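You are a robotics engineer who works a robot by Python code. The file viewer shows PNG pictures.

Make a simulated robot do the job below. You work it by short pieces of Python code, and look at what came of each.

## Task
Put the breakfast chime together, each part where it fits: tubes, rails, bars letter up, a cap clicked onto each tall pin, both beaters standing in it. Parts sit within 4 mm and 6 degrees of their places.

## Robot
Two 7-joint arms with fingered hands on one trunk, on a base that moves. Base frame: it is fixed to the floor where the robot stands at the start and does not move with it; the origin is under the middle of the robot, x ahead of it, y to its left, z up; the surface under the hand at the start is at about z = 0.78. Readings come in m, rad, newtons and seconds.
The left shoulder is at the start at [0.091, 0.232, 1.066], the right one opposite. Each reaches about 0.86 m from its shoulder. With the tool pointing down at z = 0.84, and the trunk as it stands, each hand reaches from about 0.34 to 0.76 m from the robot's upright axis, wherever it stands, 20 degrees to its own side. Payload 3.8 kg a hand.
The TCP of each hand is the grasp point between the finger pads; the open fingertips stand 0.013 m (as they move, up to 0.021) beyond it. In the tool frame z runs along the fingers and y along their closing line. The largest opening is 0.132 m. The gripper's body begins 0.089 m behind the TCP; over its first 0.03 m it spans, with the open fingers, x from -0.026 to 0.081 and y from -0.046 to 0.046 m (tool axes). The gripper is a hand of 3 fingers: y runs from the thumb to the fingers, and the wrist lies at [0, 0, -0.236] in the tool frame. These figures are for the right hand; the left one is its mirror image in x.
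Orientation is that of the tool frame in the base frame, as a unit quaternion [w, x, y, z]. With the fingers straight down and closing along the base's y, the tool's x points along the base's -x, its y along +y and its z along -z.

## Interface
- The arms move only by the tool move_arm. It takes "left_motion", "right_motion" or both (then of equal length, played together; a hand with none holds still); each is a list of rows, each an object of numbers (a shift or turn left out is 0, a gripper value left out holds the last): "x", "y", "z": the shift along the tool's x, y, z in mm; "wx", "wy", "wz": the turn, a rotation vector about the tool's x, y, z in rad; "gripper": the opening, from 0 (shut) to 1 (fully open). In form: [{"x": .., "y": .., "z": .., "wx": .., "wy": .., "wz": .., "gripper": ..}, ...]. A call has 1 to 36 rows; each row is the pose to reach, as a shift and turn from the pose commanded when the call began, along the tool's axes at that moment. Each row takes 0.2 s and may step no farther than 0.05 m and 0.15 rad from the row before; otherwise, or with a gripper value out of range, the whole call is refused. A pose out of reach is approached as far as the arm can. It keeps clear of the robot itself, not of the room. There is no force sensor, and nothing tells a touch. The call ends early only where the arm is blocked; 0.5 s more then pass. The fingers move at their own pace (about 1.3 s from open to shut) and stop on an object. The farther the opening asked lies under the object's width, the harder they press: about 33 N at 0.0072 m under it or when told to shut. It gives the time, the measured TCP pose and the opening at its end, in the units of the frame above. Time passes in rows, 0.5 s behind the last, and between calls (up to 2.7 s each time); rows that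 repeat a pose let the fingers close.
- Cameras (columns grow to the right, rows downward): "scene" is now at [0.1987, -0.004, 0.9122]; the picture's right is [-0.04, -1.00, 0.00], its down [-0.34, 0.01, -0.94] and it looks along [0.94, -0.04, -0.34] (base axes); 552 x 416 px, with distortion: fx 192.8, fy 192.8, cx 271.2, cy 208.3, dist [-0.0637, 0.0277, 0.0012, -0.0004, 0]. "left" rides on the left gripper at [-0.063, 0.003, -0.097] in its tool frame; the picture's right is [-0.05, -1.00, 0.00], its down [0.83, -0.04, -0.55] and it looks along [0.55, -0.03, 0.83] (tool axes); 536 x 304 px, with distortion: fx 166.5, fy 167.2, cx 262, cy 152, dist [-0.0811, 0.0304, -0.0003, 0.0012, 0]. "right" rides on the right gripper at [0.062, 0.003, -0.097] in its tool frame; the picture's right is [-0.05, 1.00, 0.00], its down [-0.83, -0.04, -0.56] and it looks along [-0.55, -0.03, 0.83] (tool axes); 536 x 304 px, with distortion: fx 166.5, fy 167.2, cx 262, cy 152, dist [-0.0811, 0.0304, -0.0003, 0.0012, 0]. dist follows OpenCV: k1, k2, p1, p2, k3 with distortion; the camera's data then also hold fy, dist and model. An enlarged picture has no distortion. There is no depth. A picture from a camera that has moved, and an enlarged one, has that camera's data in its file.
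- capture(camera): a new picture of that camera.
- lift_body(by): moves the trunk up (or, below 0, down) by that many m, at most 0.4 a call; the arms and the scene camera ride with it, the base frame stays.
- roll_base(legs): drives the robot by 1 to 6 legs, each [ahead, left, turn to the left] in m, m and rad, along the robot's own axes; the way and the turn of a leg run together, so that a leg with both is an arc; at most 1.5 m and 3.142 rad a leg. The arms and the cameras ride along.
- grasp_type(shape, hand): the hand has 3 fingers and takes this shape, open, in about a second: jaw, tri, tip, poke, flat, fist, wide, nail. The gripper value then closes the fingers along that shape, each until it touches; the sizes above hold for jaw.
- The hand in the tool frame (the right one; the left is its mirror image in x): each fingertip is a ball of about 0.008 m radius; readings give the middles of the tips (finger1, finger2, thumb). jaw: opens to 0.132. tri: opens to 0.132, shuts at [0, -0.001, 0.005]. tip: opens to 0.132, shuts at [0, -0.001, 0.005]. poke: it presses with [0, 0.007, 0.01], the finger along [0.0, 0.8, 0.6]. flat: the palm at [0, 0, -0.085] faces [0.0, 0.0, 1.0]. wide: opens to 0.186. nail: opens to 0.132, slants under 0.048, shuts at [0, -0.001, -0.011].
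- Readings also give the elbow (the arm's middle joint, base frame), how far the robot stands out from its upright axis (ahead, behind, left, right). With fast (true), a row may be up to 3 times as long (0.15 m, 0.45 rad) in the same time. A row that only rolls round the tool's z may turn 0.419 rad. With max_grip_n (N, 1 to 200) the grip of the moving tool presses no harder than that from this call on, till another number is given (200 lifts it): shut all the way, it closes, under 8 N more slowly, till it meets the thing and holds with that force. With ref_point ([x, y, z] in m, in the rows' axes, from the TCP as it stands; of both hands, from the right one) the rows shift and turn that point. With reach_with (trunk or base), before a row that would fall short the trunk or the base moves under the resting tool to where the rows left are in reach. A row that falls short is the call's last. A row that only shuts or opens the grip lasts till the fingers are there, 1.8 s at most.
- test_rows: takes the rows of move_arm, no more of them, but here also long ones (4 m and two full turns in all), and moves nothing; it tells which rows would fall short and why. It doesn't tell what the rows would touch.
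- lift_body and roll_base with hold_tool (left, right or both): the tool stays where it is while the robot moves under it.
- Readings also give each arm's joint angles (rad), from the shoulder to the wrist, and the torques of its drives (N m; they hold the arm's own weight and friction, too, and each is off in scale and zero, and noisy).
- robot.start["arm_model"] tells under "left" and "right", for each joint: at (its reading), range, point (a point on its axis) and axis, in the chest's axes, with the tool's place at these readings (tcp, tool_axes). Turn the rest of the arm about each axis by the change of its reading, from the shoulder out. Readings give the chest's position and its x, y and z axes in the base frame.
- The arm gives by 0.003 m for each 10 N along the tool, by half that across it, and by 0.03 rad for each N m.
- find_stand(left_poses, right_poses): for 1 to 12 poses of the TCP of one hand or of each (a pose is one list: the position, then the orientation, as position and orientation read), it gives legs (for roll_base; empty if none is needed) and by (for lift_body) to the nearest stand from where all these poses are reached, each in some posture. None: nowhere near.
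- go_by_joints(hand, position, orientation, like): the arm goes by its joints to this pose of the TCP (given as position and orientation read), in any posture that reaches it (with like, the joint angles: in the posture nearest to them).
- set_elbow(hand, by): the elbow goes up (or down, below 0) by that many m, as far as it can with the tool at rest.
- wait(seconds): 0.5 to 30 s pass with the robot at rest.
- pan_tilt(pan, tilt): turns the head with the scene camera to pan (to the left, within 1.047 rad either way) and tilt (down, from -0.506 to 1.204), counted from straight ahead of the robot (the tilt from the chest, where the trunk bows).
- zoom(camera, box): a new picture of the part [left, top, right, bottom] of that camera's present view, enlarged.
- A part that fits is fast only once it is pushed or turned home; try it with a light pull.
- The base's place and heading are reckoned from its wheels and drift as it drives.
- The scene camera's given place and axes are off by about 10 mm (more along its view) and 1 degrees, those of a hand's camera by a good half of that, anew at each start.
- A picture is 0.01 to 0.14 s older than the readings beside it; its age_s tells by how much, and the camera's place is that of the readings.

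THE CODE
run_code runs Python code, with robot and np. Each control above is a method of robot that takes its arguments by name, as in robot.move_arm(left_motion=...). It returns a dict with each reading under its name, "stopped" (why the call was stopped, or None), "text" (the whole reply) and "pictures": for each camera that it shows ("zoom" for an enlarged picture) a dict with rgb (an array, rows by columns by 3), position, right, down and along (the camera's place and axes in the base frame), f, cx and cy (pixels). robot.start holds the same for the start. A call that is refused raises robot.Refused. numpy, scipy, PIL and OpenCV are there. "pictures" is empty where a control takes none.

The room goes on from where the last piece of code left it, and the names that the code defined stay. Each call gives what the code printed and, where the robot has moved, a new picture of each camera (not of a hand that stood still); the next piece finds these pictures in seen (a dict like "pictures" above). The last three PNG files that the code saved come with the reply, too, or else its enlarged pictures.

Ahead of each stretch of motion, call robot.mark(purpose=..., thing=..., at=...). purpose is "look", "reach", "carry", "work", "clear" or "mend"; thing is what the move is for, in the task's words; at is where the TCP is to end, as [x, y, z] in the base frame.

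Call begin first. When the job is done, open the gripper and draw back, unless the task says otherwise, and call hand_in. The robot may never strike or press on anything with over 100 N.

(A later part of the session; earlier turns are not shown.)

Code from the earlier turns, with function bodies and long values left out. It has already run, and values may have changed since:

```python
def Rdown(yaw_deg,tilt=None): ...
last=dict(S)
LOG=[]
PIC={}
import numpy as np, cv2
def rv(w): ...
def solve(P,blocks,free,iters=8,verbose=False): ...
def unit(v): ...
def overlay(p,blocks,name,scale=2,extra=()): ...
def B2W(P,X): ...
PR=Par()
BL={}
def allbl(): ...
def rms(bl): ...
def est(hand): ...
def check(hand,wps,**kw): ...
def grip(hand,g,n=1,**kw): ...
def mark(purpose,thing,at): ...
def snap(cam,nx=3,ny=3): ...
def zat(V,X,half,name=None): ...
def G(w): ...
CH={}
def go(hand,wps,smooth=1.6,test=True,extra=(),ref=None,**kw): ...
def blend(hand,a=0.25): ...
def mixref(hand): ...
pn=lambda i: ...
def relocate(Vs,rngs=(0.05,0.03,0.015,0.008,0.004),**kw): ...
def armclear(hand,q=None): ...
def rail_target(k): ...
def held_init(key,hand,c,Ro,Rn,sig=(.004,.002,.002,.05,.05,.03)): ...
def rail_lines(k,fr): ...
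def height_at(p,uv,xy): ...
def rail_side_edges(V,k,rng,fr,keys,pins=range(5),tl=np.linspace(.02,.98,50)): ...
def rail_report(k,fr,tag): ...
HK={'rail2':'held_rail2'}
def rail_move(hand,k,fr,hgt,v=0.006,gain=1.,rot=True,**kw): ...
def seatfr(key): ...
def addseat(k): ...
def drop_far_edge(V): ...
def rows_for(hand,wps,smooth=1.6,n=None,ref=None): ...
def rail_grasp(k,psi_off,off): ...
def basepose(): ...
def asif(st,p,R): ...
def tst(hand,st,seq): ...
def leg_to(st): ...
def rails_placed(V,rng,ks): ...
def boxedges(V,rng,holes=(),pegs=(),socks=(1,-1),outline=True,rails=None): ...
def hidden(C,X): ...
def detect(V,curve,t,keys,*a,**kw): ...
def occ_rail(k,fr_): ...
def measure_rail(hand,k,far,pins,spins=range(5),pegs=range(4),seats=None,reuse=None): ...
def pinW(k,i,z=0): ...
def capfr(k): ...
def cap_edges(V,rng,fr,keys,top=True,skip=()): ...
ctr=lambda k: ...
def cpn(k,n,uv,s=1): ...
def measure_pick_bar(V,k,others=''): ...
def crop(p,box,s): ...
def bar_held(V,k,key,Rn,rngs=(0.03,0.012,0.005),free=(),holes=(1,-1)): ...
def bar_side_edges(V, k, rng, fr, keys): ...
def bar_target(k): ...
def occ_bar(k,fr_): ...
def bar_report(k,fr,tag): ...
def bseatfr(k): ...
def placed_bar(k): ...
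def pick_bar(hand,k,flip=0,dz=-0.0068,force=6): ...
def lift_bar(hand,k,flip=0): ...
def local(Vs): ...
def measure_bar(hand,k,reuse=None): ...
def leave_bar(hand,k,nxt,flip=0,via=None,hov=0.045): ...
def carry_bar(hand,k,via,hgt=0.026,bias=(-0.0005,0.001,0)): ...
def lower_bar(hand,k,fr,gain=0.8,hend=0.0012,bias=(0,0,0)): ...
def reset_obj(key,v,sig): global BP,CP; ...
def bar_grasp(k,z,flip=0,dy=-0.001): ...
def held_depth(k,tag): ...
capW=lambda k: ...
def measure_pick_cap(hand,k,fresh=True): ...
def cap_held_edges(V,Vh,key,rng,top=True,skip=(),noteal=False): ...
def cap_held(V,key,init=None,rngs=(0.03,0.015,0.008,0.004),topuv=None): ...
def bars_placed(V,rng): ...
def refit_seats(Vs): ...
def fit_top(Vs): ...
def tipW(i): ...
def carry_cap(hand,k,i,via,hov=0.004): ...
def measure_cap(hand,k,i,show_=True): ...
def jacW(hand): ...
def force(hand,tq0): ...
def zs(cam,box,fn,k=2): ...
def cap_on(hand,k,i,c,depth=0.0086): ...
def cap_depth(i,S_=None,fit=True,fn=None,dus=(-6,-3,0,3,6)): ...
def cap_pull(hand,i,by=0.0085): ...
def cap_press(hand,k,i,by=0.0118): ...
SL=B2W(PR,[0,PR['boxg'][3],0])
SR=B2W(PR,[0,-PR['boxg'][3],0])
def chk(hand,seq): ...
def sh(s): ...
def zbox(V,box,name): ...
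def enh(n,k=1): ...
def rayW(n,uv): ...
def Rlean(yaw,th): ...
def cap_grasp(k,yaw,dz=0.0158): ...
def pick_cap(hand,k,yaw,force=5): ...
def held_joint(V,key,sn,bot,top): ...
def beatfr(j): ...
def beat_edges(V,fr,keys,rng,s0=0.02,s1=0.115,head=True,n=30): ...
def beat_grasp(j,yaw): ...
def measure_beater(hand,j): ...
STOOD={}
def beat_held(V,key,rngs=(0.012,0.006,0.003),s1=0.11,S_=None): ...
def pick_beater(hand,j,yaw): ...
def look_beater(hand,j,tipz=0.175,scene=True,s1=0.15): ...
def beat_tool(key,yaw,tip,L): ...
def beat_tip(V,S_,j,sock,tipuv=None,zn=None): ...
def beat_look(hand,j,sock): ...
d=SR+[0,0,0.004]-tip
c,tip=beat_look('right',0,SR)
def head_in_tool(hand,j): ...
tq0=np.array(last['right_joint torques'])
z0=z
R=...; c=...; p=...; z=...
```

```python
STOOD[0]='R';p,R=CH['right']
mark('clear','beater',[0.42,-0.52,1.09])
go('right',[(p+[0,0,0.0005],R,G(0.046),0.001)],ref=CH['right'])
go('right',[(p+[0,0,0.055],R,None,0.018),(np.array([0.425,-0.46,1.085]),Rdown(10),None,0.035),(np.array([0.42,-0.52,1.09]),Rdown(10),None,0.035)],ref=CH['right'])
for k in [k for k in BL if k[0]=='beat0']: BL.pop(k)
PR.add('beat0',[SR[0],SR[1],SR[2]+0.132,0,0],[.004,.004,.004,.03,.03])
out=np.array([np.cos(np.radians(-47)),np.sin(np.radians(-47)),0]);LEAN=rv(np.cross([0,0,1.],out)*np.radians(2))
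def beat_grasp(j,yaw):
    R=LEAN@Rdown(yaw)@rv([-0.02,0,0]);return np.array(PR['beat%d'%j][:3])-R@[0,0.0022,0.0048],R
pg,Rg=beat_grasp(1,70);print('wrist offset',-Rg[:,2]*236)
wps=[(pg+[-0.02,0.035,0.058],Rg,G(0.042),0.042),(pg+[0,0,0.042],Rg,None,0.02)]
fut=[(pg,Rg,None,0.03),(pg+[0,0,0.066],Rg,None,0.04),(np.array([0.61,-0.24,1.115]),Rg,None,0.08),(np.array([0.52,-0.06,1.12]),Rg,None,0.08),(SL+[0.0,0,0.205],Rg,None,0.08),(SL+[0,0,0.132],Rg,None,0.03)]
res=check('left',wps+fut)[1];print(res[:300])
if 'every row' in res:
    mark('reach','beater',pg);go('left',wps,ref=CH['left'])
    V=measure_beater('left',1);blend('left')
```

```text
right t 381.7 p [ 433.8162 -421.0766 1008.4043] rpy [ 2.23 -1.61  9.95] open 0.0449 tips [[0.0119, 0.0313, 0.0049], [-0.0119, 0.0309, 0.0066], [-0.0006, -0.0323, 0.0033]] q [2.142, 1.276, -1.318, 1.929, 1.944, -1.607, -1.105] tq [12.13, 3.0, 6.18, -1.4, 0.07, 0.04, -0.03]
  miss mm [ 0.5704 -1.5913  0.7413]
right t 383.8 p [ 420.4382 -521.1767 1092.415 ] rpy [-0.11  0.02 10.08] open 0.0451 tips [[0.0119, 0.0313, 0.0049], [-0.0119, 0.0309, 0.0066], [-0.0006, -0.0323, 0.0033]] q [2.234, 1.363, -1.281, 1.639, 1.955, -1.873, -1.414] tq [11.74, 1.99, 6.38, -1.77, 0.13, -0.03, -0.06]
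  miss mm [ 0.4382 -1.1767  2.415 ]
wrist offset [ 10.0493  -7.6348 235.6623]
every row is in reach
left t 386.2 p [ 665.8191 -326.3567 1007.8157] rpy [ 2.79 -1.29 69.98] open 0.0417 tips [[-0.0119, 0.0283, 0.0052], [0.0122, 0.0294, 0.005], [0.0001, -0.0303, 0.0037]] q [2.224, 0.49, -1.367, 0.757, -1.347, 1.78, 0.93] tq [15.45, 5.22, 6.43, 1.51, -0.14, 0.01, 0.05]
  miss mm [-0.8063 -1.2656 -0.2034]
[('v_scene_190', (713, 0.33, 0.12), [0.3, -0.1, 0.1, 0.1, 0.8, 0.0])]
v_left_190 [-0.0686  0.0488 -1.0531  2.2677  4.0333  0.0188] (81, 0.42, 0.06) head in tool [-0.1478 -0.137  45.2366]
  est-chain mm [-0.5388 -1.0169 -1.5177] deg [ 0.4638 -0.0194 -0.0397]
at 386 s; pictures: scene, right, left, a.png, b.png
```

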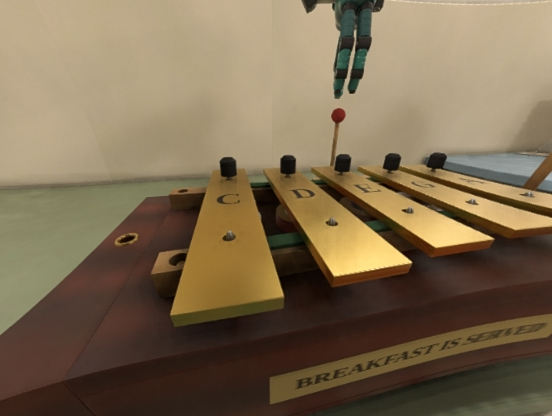

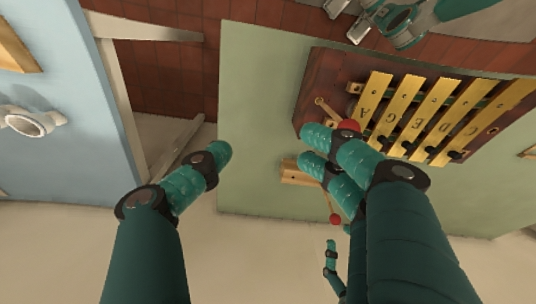

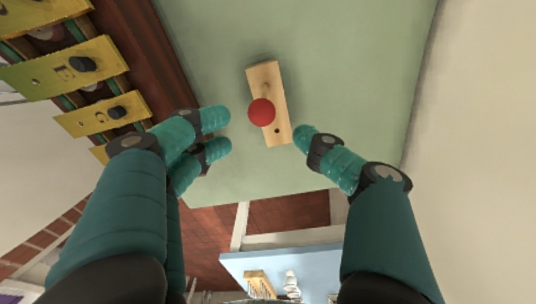

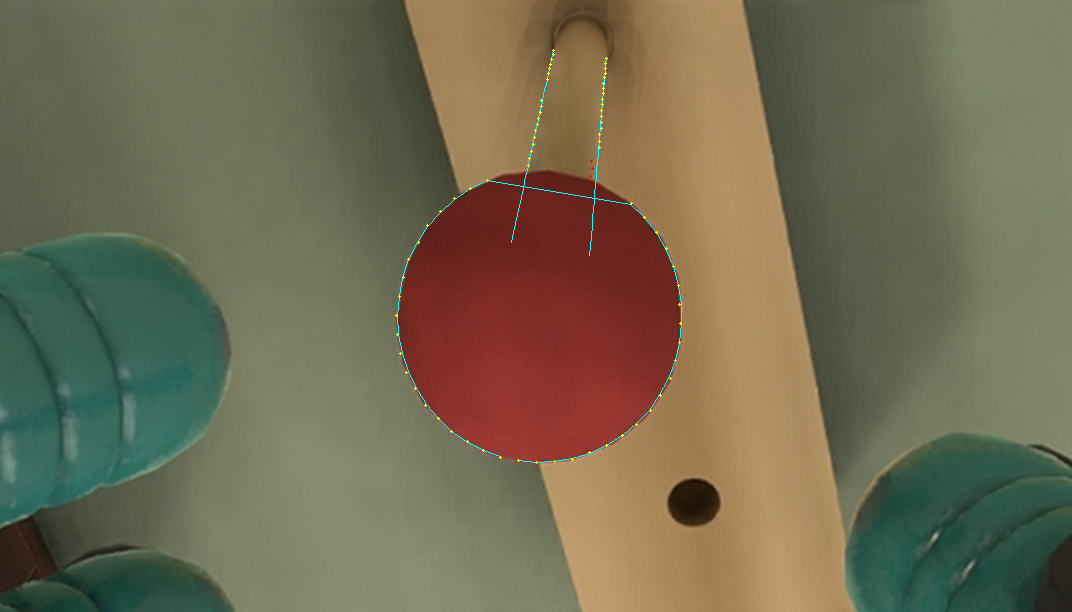

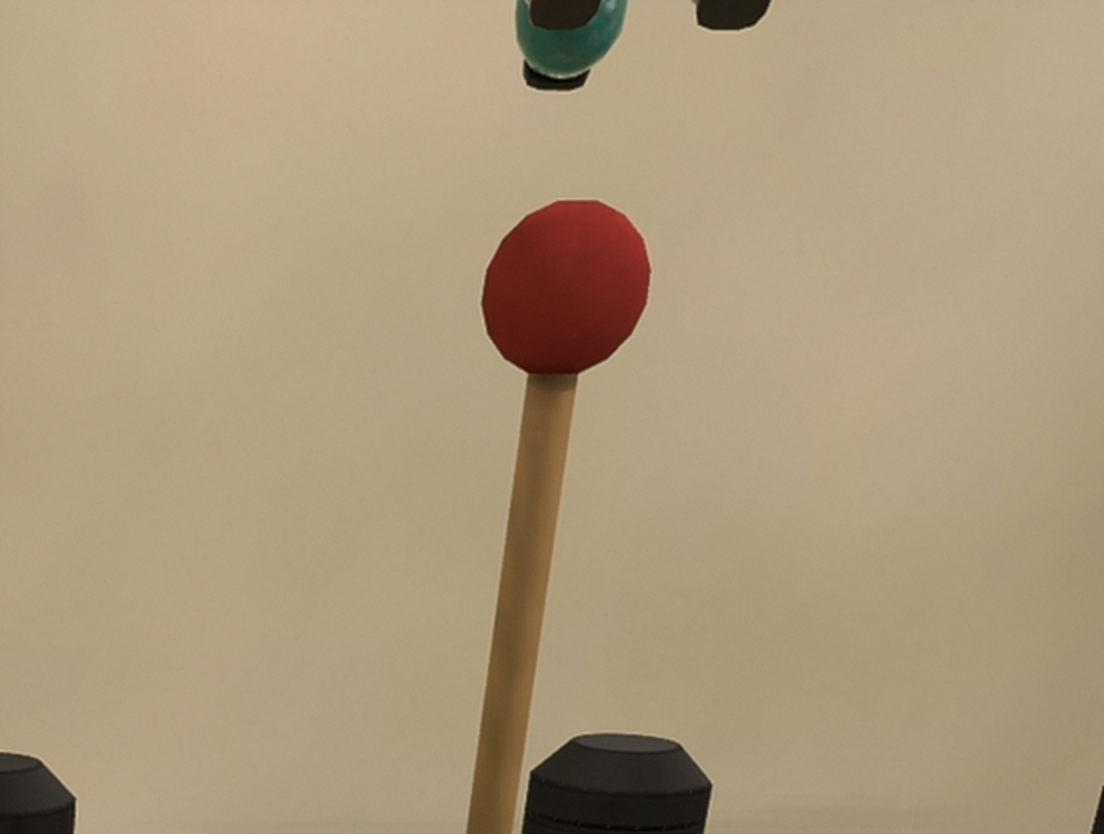

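```python
def pick_beater(hand,j,yaw):
    pg,R=beat_grasp(j,yaw);go(hand,[(pg+[0,0,0.015],R,None,0.016),(pg,R,None,0.008)],ref=mixref(hand))
    V=measure_beater(hand,j);p,Rn=est(hand);e=Rn.T@(np.array(PR['beat%d'%j][:3])-p)-[0,0.0022,0.0048];print('err in tool',e*1000)
    if abs(e[2])>0.0013 or np.linalg.norm(e[:2])>0.003:
        p,R=CH[hand];go(hand,[(p+Rn@e*0.8,R,None,0.003)],ref=CH[hand])
    grip(hand,0,max_grip_n=8)
    V=snap(hand,1,1);L=len(LOG);b=np.array(PR['beat%d'%j][:3]);zat(V,b,30,'zb%d'%L);zat(V,b-[0,0,0.08],30,'zb2%d'%L)
    key='held_beat%d_%d'%(j,L);p,R=est(hand);c=R.T@(b-p);n=R.T@[0,0,-1.];PR.add(key,[*c,n[0],n[1]],[.002,.002,.002,.03,.03]);HK['beat%d'%j]=key
    S_=snap('scene');zat(S_,b-[0,0,0.03],35,'t1');fit_top([S_])
    beat_held(V,key,S_=S_,s1=0.10);overlay(PIC['zb%d'%L],allbl(),'a.png',2);overlay(PIC['t1'],allbl(),'b.png',2);return V
V=pick_beater('left',1,70)
```

```text
left t 387.7 p [ 667.4471 -326.8491  966.8131] rpy [ 2.58 -0.79 69.88] open 0.0417 tips [[-0.0119, 0.0283, 0.0052], [0.0122, 0.0294, 0.005], [0.0001, -0.0303, 0.0037]] q [2.154, 0.518, -1.375, 0.852, -1.367, 1.7, 0.97] tq [14.84, 4.24, 7.27, 1.13, -0.05, 0.15, -0.03]
  miss mm [ 0.8216 -1.758   0.794 ]
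[('v_scene_191', (711, 0.35, 0.12), [0.3, -0.1, 0.2, 0.0, 0.7, -0.1])]
v_left_191 [-0.4542  0.2277 -1.7234  1.9163  3.1479  0.0181] (81, 0.63, 0.15) head in tool [-0.8028  3.4602  3.8611]
err in tool [-0.8028  1.2602 -0.9389]
left t 389.2 p [ 667.3922 -326.8994  966.794 ] rpy [ 2.58 -0.79 69.88] open 0.0183 tips [[-0.0124, 0.0168, 0.005], [0.0119, 0.0168, 0.005], [0.0006, -0.0182, 0.0037]] q [2.154, 0.518, -1.375, 0.852, -1.367, 1.7, 0.97] tq [14.65, 4.99, 7.13, 1.37, -0.03, 0.13, 0.0]
[('v_scene_192', (712, 0.35, 0.12), [0.3, -0.1, 0.2, -0.0, 0.7, -0.1])]
held_beat1_192 head in tool [-0.52  1.25  3.39] tilt deg [ 0.71 -2.03] (159, 0.52, 0.14) world head [ 666.7782 -325.5166  963.4364] lean deg [-0.52  0.27]
at 389 s; pictures: scene, left, a.png, b.png
```

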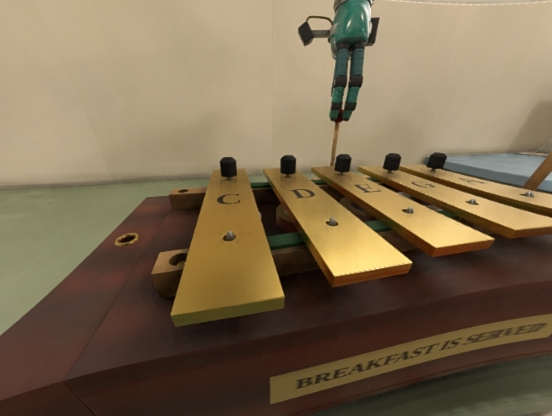

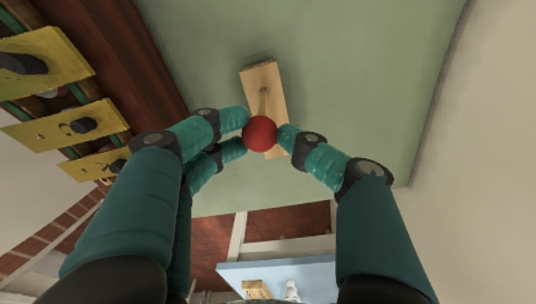

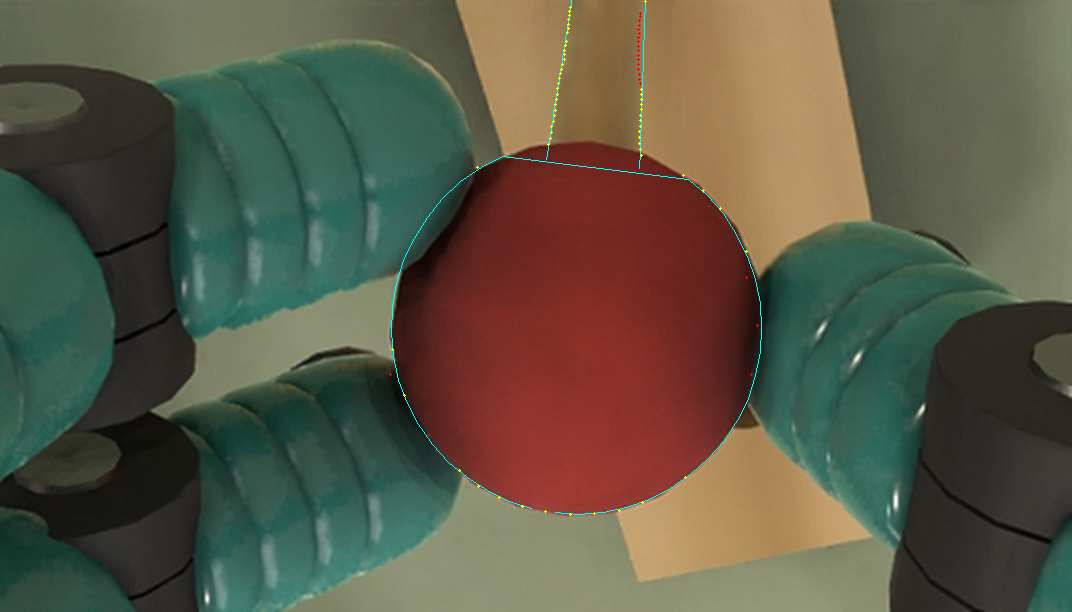

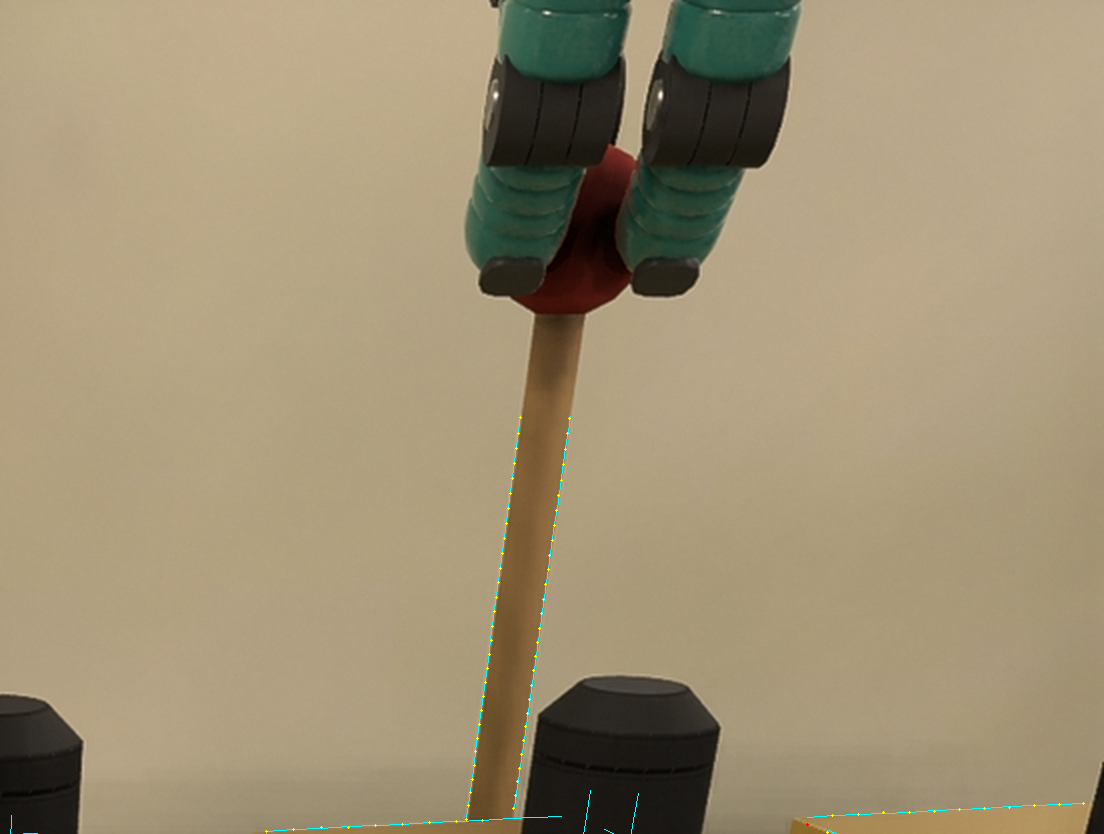

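```python
blend('left',0.5);p,R=CH['left'];key=HK['beat1']
p1,R1=beat_tool(key,70,SL+[0,0,0.007],PR['beatg'][2])
wps=[(p+[-0.001,0.0005,0.012],R,None,0.006),(p+[-0.0012,0.0006,0.058],R,None,0.012),(p+[-0.0015,0.001,0.078],R,None,0.018),(np.array([0.645,-0.285,1.085]),R1,None,0.03),(np.array([0.595,-0.17,1.11]),R1,None,0.04),(np.array([0.53,-0.05,1.11]),R1,None,0.04),(p1+[0.006,0,0.025],R1,None,0.028),(p1,R1,None,0.01)]
res=check('left',wps+[(p1-[0,0,0.055],R1,None,0.02)])[1];print(res[:300])
if 'every row' in res:
    mark('carry','beater',p1-[0,0,0.052]);go('left',wps,ref=CH['left'],smooth=1.0)
    V,S_,fr=look_beater('left',1);L=len(LOG);c,d=fr(PR);zat(S_,SL+[0,0,0.02],35,'zs%d'%L)
    c,tip=beat_tip(V,S_,1,SL)
    overlay(PIC['zt%d'%L],allbl(),'a.png',2);overlay(PIC['zs%d'%L],allbl(),'b.png',2,extra=[tip])
```

```text
est-chain mm [ 1.0747 -1.7365  0.1686] deg [-0.1023 -0.263  -0.0748]
every row is in reach
left t 394.2 p [ 443.5976  -43.0638 1067.7936] rpy [ 1.86 -0.82 70.02] open 0.0184 tips [[-0.0124, 0.0168, 0.005], [0.0119, 0.0168, 0.005], [0.0002, -0.0169, 0.0043]] q [2.424, 1.417, -1.211, 2.367, -0.81, 1.655, 1.707] tq [6.0, -0.02, 6.23, -1.53, 0.01, 0.06, -0.1]
  miss mm [-0.797  -2.4483  0.0719]
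held_beat1_193 head in tool [-0.27  1.74  2.81] tilt deg [-0.05 -2.24] (127, 0.27, 0.06) world head [ 442.5779  -41.3417 1064.7466] lean deg [0.66 0.73]
[('v_left_193', (493, 0.39, 0.11), [-0.5, 1.1, 0.2, 1.4, 1.8, -0.5]), ('v_scene_193', (711, 0.41, 0.12), [0.2, -0.1, 0.1, 0.6, -0.1, 0.3])]
beatg [ 12.7435   3.9615 177.0679] held [-0.2   1.75  2.93] [ 0.17 -2.24] (141, 0.46, 0.06) (60, 0.75, 0.02)
tip - socket mm [0.22 1.19 7.45] head - socket [ -1.28  -0.66 184.5 ]
at 394 s; pictures: scene, left, a.png, b.png
```

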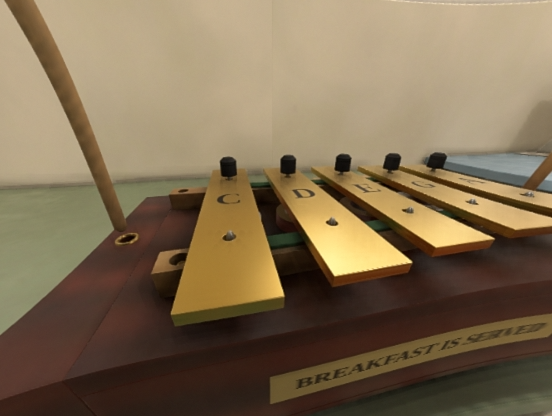

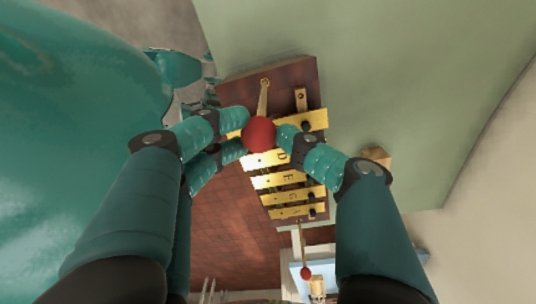

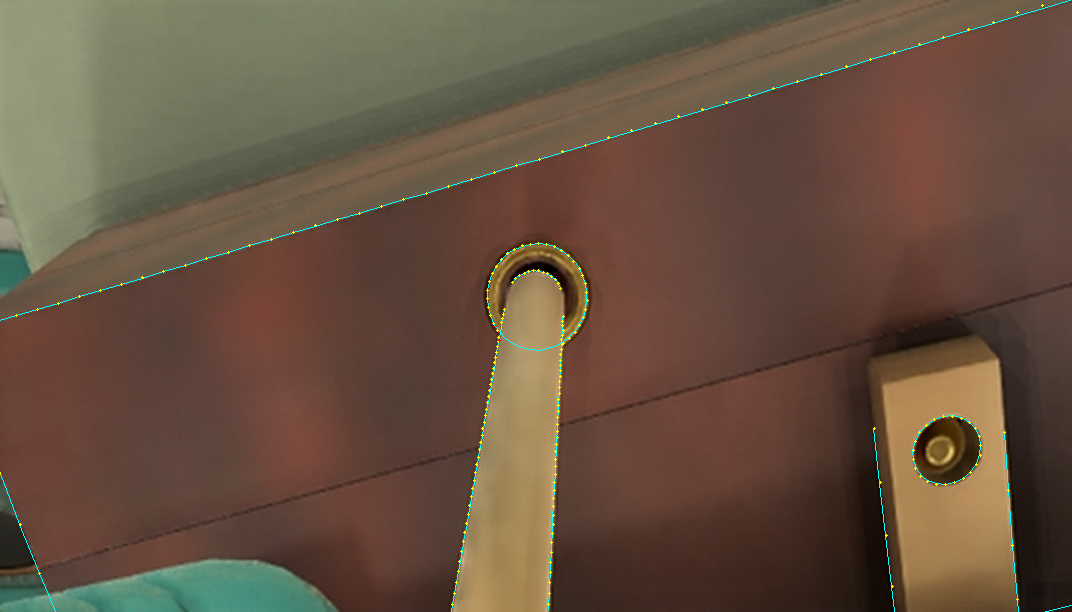

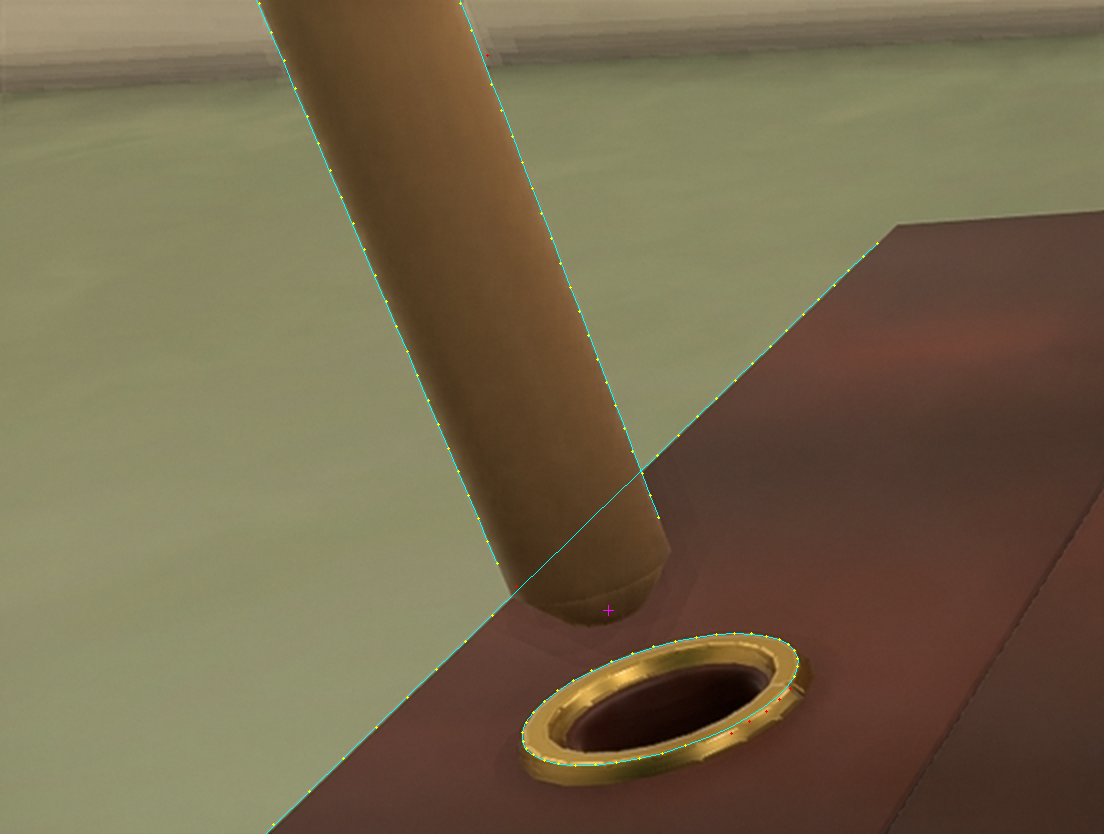

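```python
p,R=CH['left'];tq0=np.array(last['left_joint torques']);z0=PR[HK['beat1']][2]
go('left',[(p+[-0.0002,-0.001,-0.004],R,None,0.003),(p+[-0.0002,-0.001,-0.014],R,None,0.004),(p+[0.0008,0.0002,-0.045],R,None,0.008),(p+[0.001,0.0004,-0.0527],R,None,0.004)],ref=CH['left'],smooth=0.8)
force('left',tq0);z,c=head_in_tool('left',1);print('depth',(SL[2]+PR['beatg'][2]-c[2])*1000,'slip',(z0-z)*1000,'head off axis',(c-SL)[:2]*1000)
```

```text
left t 396.6 p [ 444.3499  -41.8529 1015.3997] rpy [ 1.91 -0.8  70.02] open 0.0184 tips [[-0.0115, 0.0157, 0.005], [0.0119, 0.0168, 0.005], [0.0002, -0.0169, 0.0043]] q [2.344, 1.424, -1.286, 2.478, -0.939, 1.538, 1.731] tq [5.89, -0.31, 5.25, -0.56, -0.08, -0.01, -0.06]
  miss mm [-1.0448 -1.6374  0.3781]
force on thing N (base) [-0.5  0.6 -2.8] z only -3.4
held_beat1_194 head in tool [-0.34  1.77  2.75] tilt deg [ 0.18 -2.33] (125, 0.19, 0.04) world head [ 442.945   -40.3576 1012.4782] lean deg [0.59 0.43]
depth 44.909503684012805 slip 0.1844957791346394 head off axis [-0.3585 -0.738 ]
at 397 s; pictures: scene, left, a.png, b.png
```

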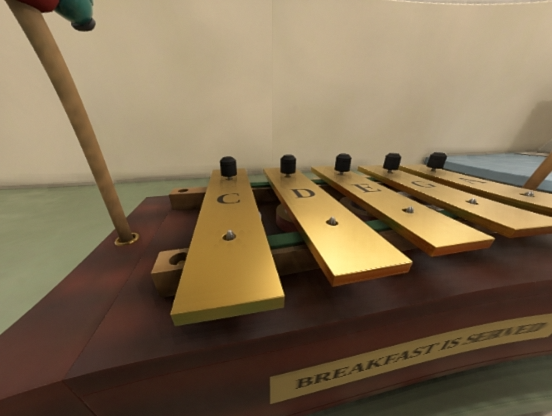

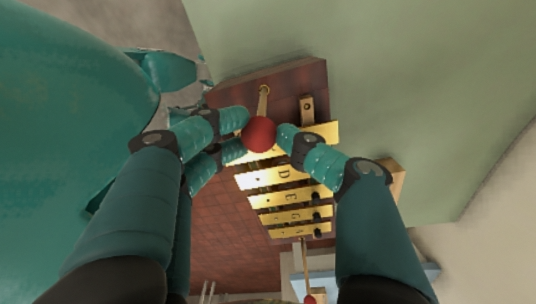

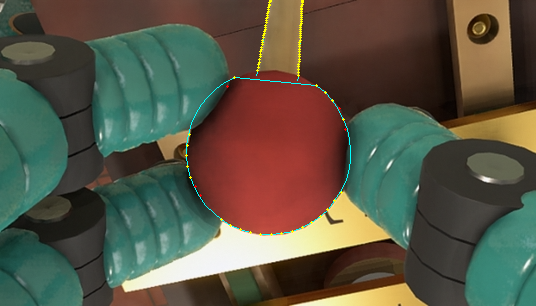

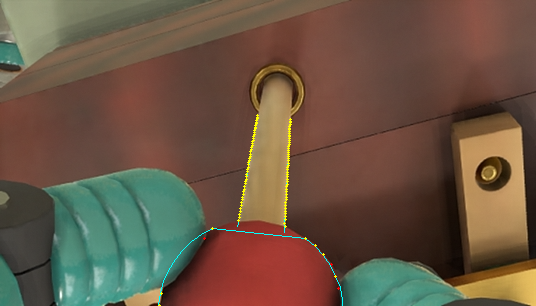

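```python
STOOD[1]='L';p,R=CH['left']
mark('clear','beater',[0.56,0.04,1.10])
go('left',[(p+[0,0,0.0005],R,G(0.048),0.001)],ref=CH['left'])
go('left',[(p+[0,0,0.052],R,None,0.018),(np.array([0.49,-0.015,1.09]),Rdown(68),G(0.07),0.035),(np.array([0.56,0.04,1.10]),Rdown(62),G(0.10),0.035)],ref=CH['left'])
for k in [k for k in BL if k[0]=='beat1']: BL.pop(k)
PR.add('beat1',[SL[0],SL[1],SL[2]+0.132,0,0],[.004,.004,.004,.03,.03])
Vl=snap('left');Vr=snap('right');S_=snap('scene');Vs=[Vl,Vr,S_];fit_top(Vs)
for v in (Vl,Vr):
    for j in (0,1): zat(v,np.array(PR['beat%d'%j][:3]),26,'f%s%d'%(v['cam'],j))
for rng in (0.02,0.01,0.004):
    for j in (0,1):
        for v in Vs: BL[('beat%d'%j,v['name'])]=beat_edges(v,beatfr(j),['beat%d'%j],rng,s1=0.105)
        solve(PR,[b for v in Vs for b in BL[('beat%d'%j,v['name'])]],['beat%d'%j])
for j,S in ((0,SR),(1,SL)):
    b=PR['beat%d'%j];print('beater',j,'head - socket',np.round((b[:3]-S)*1000,1),'depth',round((S[2]+PR['beatg'][2]-b[2])*1000,1),'lean deg',np.round(np.degrees(b[3:]),1),[len(np.concatenate([x['f'](PR) for x in BL[('beat%d'%j,v['name'])]])) for v in Vs])
[cap_depth(j,S_,fit=False) for j in range(5)]
print({k:np.round(PR[k]*1000,1).tolist() for k in PR.keys() if k.startswith('seatb') or k.startswith('seatr')})
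zat(Vl,B2W(PR,[0,0,0.04]),75,'t1');overlay(PIC['t1'],[],'a.png',2);zat(Vr,B2W(PR,[0,-0.04,0.04]),60,'t2');overlay(PIC['t2'],[],'b.png',2)
zs('scene',[60,90,552,416],'c.png')
```

```text
left t 398.5 p [ 444.8622  -41.4982 1014.0431] rpy [ 1.95 -0.87 69.9 ] open 0.0476 tips [[-0.0122, 0.0318, 0.005], [0.0124, 0.0321, 0.0054], [-0.0004, -0.0331, 0.0038]] q [2.342, 1.424, -1.286, 2.48, -0.941, 1.538, 1.731] tq [6.91, 0.24, 6.39, -0.72, 0.01, 0.07, 0.0]
  miss mm [-0.5325 -1.2827 -1.4785]
left t 400.7 p [ 558.5546   40.0886 1098.0056] rpy [-0.02  0.16 62.11] open 0.0973 tips [[-0.0114, 0.0578, 0.0059], [0.0121, 0.0573, 0.0064], [-0.0009, -0.0587, 0.0037]] q [2.276, 1.752, -1.176, 2.155, -0.941, 1.878, 1.054] tq [6.04, -1.5, 7.41, -0.26, -0.1, 0.05, 0.05]
  miss mm [-1.4454  0.0886 -1.9944]
[('v_left_196', (549, 0.47, 0.1), [-0.0, 0.4, 0.3, -0.2, 1.8, -0.2]), ('v_right_196', (575, 0.5, 0.09), [-0.2, -0.1, 0.6, 1.2, -1.1, -0.8]), ('v_scene_196', (737, 0.46, 0.11), [0.3, -0.2, 0.2, 0.1, 0.7, -0.1])]
beater 0 head - socket [ -4.6  -3.3 132.1] depth 45.0 lean deg [1.6 0.9] [101, 66, 12]
beater 1 head - socket [  0.6  -0.  131.2] depth 45.9 lean deg [-0.   0.3] [101, 22, 72]
pin 0 depth mm 9.8 [9.8 9.8 9.8 9.8 9.8 9.8]
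pin 1 depth mm 9.86 [9.8 9.9 9.9 9.8 9.9 9.9]
pin 2 depth mm 9.8 [9.8 9.8 9.8 9.8 9.8 9.8]
pin 3 depth mm 9.8 [9.8 9.8 9.9 9.8 9.8 9.8]
pin 4 depth mm 9.79 [9.8 9.8 9.8 9.7 9.8 9.8]
{'seatb': [-0.8, -0.6, 10.1], 'seatr2': [43.5, 0.7, 16.0, 2.2, 0.3, 1521.4], 'seatr1': [-42.4, 0.6, 15.9, 1.3, -0.1, 1620.6], 'seatbA': [1.5, -111.5, 24.9, -3.0, 0.8, -5.3], 'seatbG': [0.7, -56.1, 25.0, 1.2, 0.2, -6.1], 'seatbE': [1.1, 1.4, 25.0, 2.2, 0.0, 0.6], 'seatbC': [0.0, 113.3, 25.0, -0.4, 1.1, -0.9], 'seatbD': [0.0, 57.1, 25.0, 2.1, 0.8, 4.4]}
at 401 s; pictures: scene, left, a.png, b.png, c.png
```

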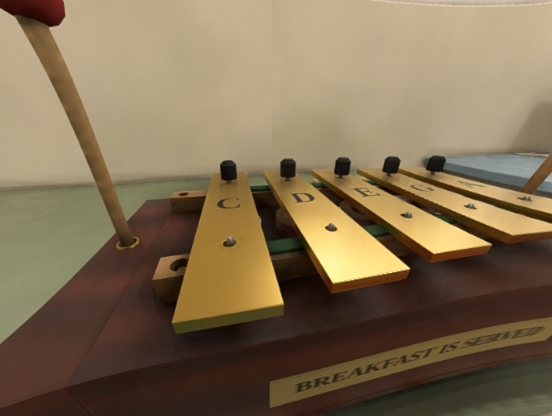

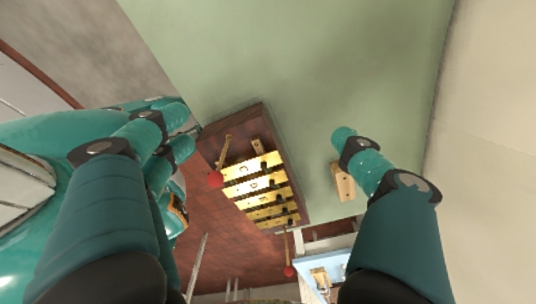

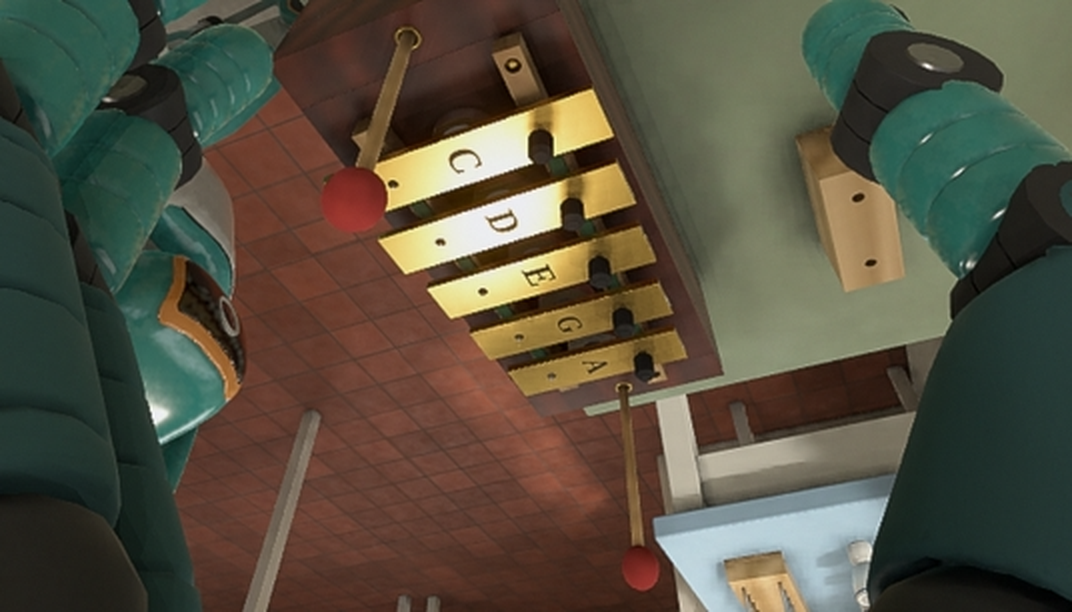

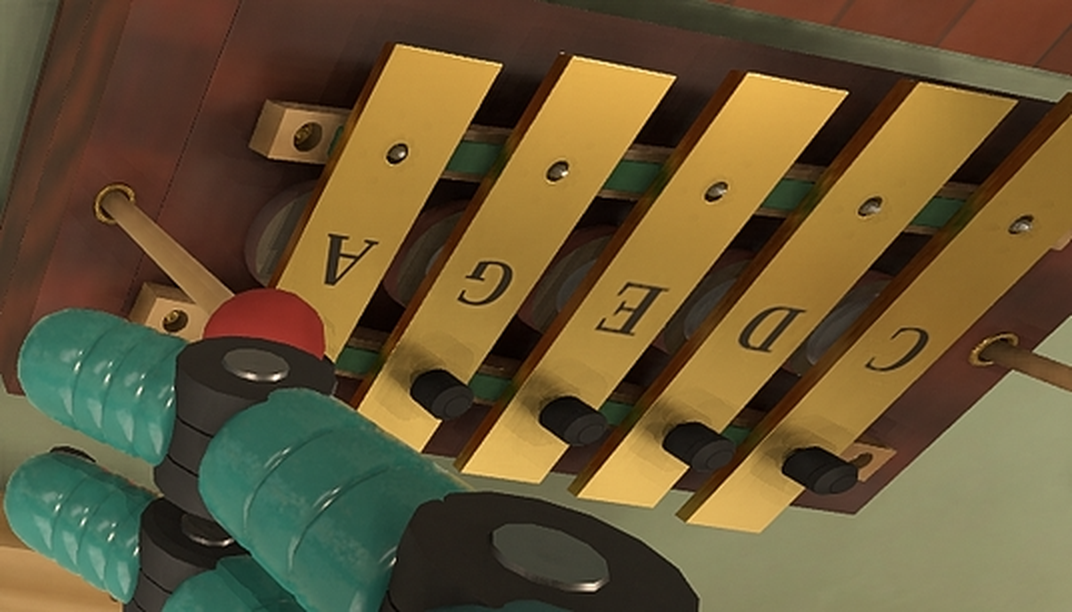

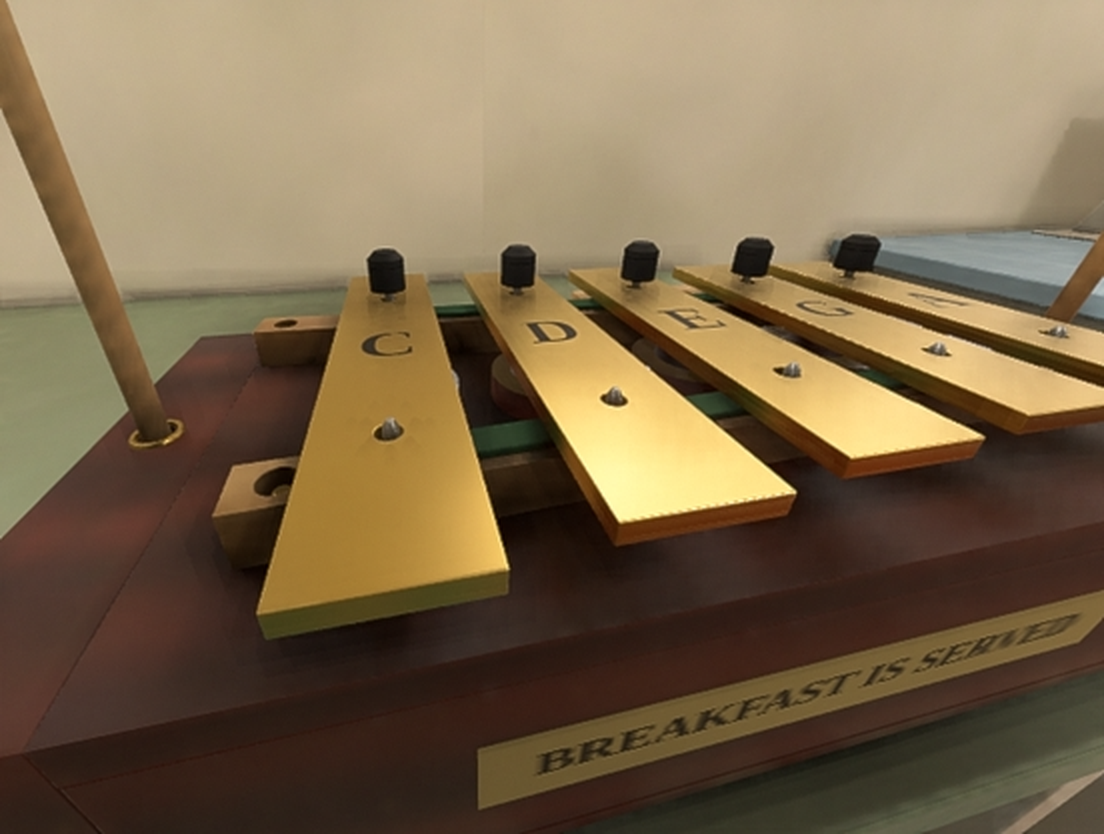

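```python
STOOD.pop(0)
def beat_grasp(j,yaw):
    c,d=beatfr(j)(PR);ax=np.cross([0,0,-1.],d);R=rv(ax)@Rdown(yaw)@rv([-0.02,0,0]);return c-R@[0,0.0028,0.0052],R
pg,Rg=beat_grasp(0,10)
mark('mend','beater',pg)
go('right',[(pg+[0,-0.015,0.06],Rg,None,0.04),(pg+[0,0,0.04],Rg,None,0.02)],ref=CH['right'])
def measure_stood(hand,j):
    V=snap(hand);S_=snap('scene');L=len(LOG);k='beat%d'%j;b=np.array(PR[k][:3]);zat(V,b,30,'zb%d'%L);zat(V,b-[0,0,0.08],30,'zm%d'%L);zat(S_,b-[0,0,0.10],35,'zs%d'%L)
    Vl=snap('left');zat(Vl,b,26,'zl%d'%L);Vs=[V,S_,Vl];fit_top(Vs)
    for kk in [kk for kk in BL if kk[0]==k]: BL.pop(kk)
    PR.add(k,PR[k].copy(),[.004,.004,.002,.03,.03])
    for rng in (0.02,0.008,0.003):
        for v in Vs: BL[(k,v['name'])]=beat_edges(v,beatfr(j),[k],rng,s0=0.03,s1=0.115)
        solve(PR,[x for v in Vs for x in BL[(k,v['name'])]],[k])
    c,d=beatfr(j)(PR);S=(SR,SL)[j];p,R=est(hand)
    print('head - socket',np.round((c-S)*1000,2),'tip - socket',np.round((c+d*PR['beatg'][2]-S)*1000,2),'lean',np.round(np.degrees(d[:2]),2),'head in tool',np.round(R.T@(c-p)*1000,2),[rms(BL[(k,v['name'])]) for v in Vs if len(np.concatenate([x['f'](PR) for x in BL[(k,v['name'])]]))])
    overlay(PIC['zb%d'%L],allbl(),'a.png',1);overlay(PIC['zm%d'%L],allbl(),'b.png',1);return c,d
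c,d=measure_stood('right',0);blend('right')
```

```text
right t 402.0 p [ 429.3489 -421.938  1057.4195] rpy [ 1.74 -1.71  9.92] open 0.0451 tips [[0.0119, 0.0313, 0.0049], [-0.0119, 0.0309, 0.0066], [-0.0006, -0.0323, 0.0033]] q [2.232, 1.279, -1.288, 1.869, 2.016, -1.705, -1.117] tq [11.41, 2.59, 6.39, -1.6, 0.13, 0.16, 0.0]
  miss mm [ 0.4277  0.5126 -0.1099]
[('v_right_197', (572, 0.45, 0.09), [0.0, -0.5, 1.0, -0.2, -1.4, -1.4]), ('v_scene_197', (699, 0.46, 0.14), [0.2, -0.2, 0.1, 0.3, 0.4, 0.1]), ('v_left_197', (543, 0.45, 0.1), [0.2, 0.1, 0.1, -1.1, 1.2, -0.9])]
head - socket [ -5.16  -4.57 131.42] tip - socket [  0.83   0.76 -45.47] lean [1.94 1.72] head in tool [ 2.82  0.36 46.56] [(93, 0.5, 0.13), (20, 0.68, 0.25), (101, 1.08, 0.05)]
  est-chain mm [0.7383 0.1444 0.7963] deg [-0.0476 -0.0426 -0.1275]
at 402 s; pictures: scene, right, a.png, b.png
```

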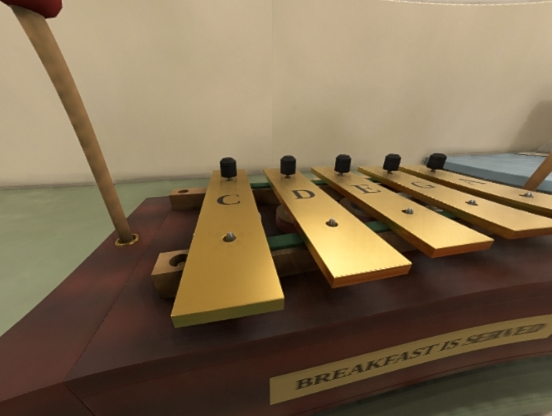

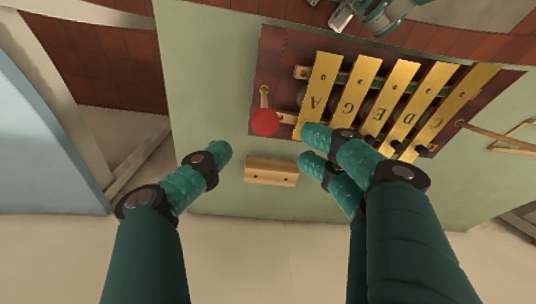

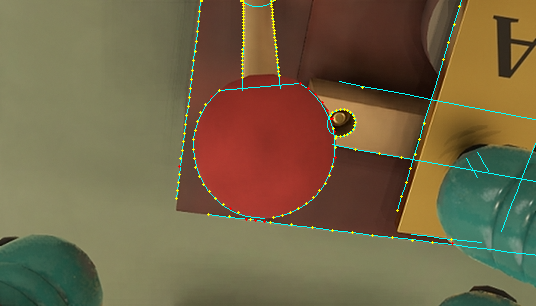

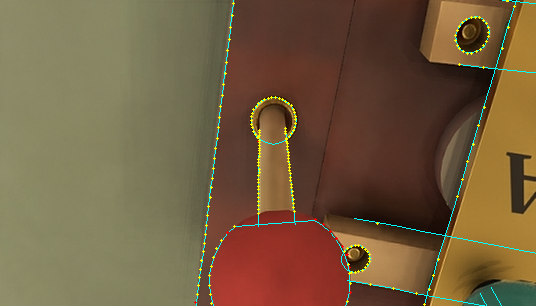

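```python
pg,Rg=beat_grasp(0,10);pg=pg+[0.0005,0.0005,0]
go('right',[(pg+[0,0,0.015],Rg,None,0.015),(pg,Rg,None,0.008)],ref=mixref('right'))
c,d=measure_stood('right',0);p,Rn=est('right');e=Rn.T@(c+[0.0005,0.0005,0]-p)-[0,0.0028,0.0052];print('err',e*1000)
if abs(e[2])>0.0013 or np.linalg.norm(e[:2])>0.002:
    p,R=CH['right'];go('right',[(p+Rn@e*0.8,R,None,0.003)],ref=CH['right'])
grip('right',0,max_grip_n=5)
c,d=measure_stood('right',0)
```

```text
right t 403.4 p [ 429.4146 -422.2082 1016.9903] rpy [ 2.7  -2.07 10.01] open 0.0451 tips [[0.0119, 0.0313, 0.0049], [-0.0119, 0.0309, 0.0066], [-0.0006, -0.0323, 0.0033]] q [2.145, 1.299, -1.297, 1.934, 1.963, -1.62, -1.114] tq [11.76, 2.7, 6.25, -1.5, 0.02, 0.07, 0.02]
  miss mm [0.5684 1.1319 0.1863]
[('v_right_198', (535, 0.5, 0.07), [-0.6, -0.2, 0.3, 0.9, -1.9, -1.0]), ('v_scene_198', (702, 0.45, 0.13), [0.3, -0.1, 0.1, 0.1, 0.6, -0.1]), ('v_left_198', (570, 0.49, 0.1), [-0.0, 0.1, -0.0, -0.9, 0.8, -0.8])]
head - socket [ -5.42  -4.59 131.53] tip - socket [  0.99   0.81 -45.34] lean [2.07 1.75] head in tool [0.94 1.88 5.45] [(100, 0.42, 0.09), (20, 0.66, 0.2), (79, 1.28, 0.16)]
err [ 0.3631 -0.5149  0.2883]
right t 405.3 p [ 429.4634 -422.1584 1017.0382] rpy [ 2.7  -2.07 10.01] open 0.0168 tips [[0.0117, 0.0167, 0.0054], [-0.0119, 0.0157, 0.0062], [-0.0008, -0.0181, 0.0033]] q [2.145, 1.299, -1.297, 1.934, 1.963, -1.62, -1.114] tq [11.8, 3.2, 6.46, -1.86, 0.04, -0.04, -0.02]
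[('v_right_199', (531, 0.48, 0.07), [-0.6, -0.3, 0.0, 0.7, -1.8, -1.4]), ('v_scene_199', (699, 0.41, 0.12), [0.2, -0.1, 0.1, 0.2, 0.7, -0.0]), ('v_left_199', (569, 0.52, 0.09), [0.0, 0.1, 0.1, -0.5, 1.0, -0.6])]
head - socket [ -5.25  -5.09 131.12] tip - socket [  0.79   0.92 -45.74] lean [1.96 1.94] head in tool [0.96 1.4  5.65] [(91, 0.49, 0.14), (20, 1.05, 0.3), (70, 1.05, 0.04)]
at 405 s; pictures: scene, right, a.png, b.png
```

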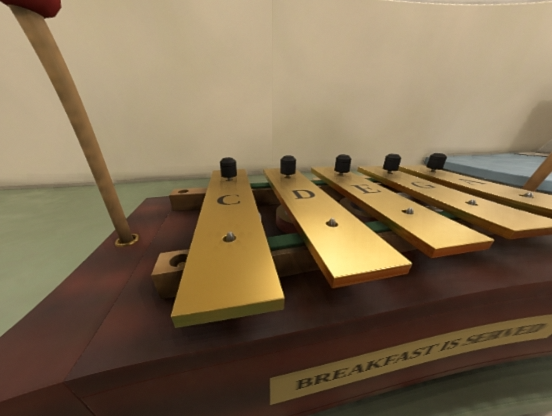

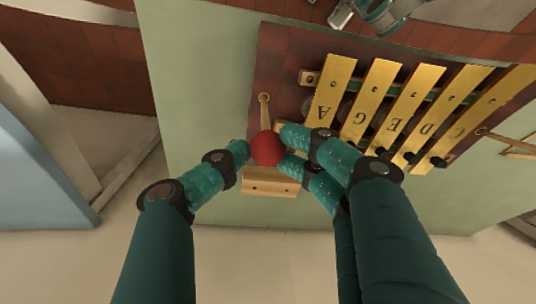

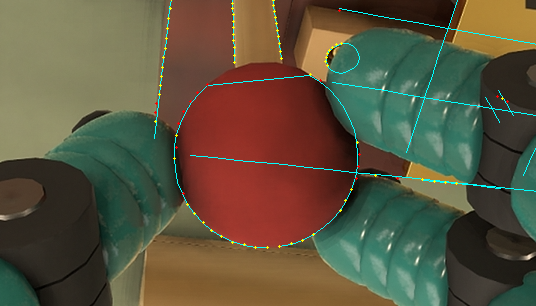

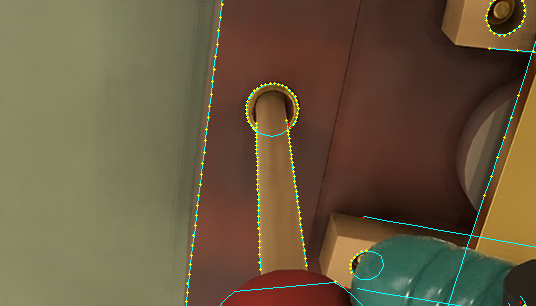

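```python
tip=c+d*PR['beatg'][2];dR=rv(np.cross(d,[0,0,-1.]));pe,Re=est('right');p,R=CH['right'];e=np.array([0.0004,0.0023,0.0056])
hc=pe+Re@e;goal=np.r_[(tip[:2]*0.7+SR[:2]*0.3),hc[2]+0.0002]
R2=dR@R;p2=(p+R@e)+(goal-hc)-R2@e
go('right',[(p2,R2,None,0.002)],ref=CH['right'])
c,d=measure_stood('right',0)
```

```text
right t 406.6 p [ 434.8713 -418.2637 1016.7023] rpy [0.93 0.09 9.89] open 0.0164 tips [[0.0117, 0.0167, 0.0054], [-0.0117, 0.0153, 0.0056], [-0.0008, -0.0181, 0.0033]] q [2.164, 1.243, -1.311, 1.901, 1.951, -1.662, -1.089] tq [12.54, 2.68, 6.08, -1.68, -0.02, -0.06, 0.02]
  miss mm [ 0.7114  0.1837 -0.0591]
[('v_right_200', (528, 0.48, 0.08), [-0.6, -0.7, 0.4, 4.3, -2.5, -1.4]), ('v_scene_200', (700, 0.48, 0.14), [0.0, -0.2, 0.1, 0.4, 0.6, -0.1]), ('v_left_200', (552, 0.48, 0.09), [0.1, -0.0, 0.2, -0.2, 1.2, -1.2])]
head - socket [ -0.86  -1.85 128.6 ] tip - socket [  0.99   0.72 -48.44] lean [0.6  0.83] head in tool [1.81 1.16 8.48] [(61, 0.3, 0.03), (27, 0.74, 0.15), (69, 1.2, 0.14)]
at 407 s; pictures: scene, right, a.png, b.png
```

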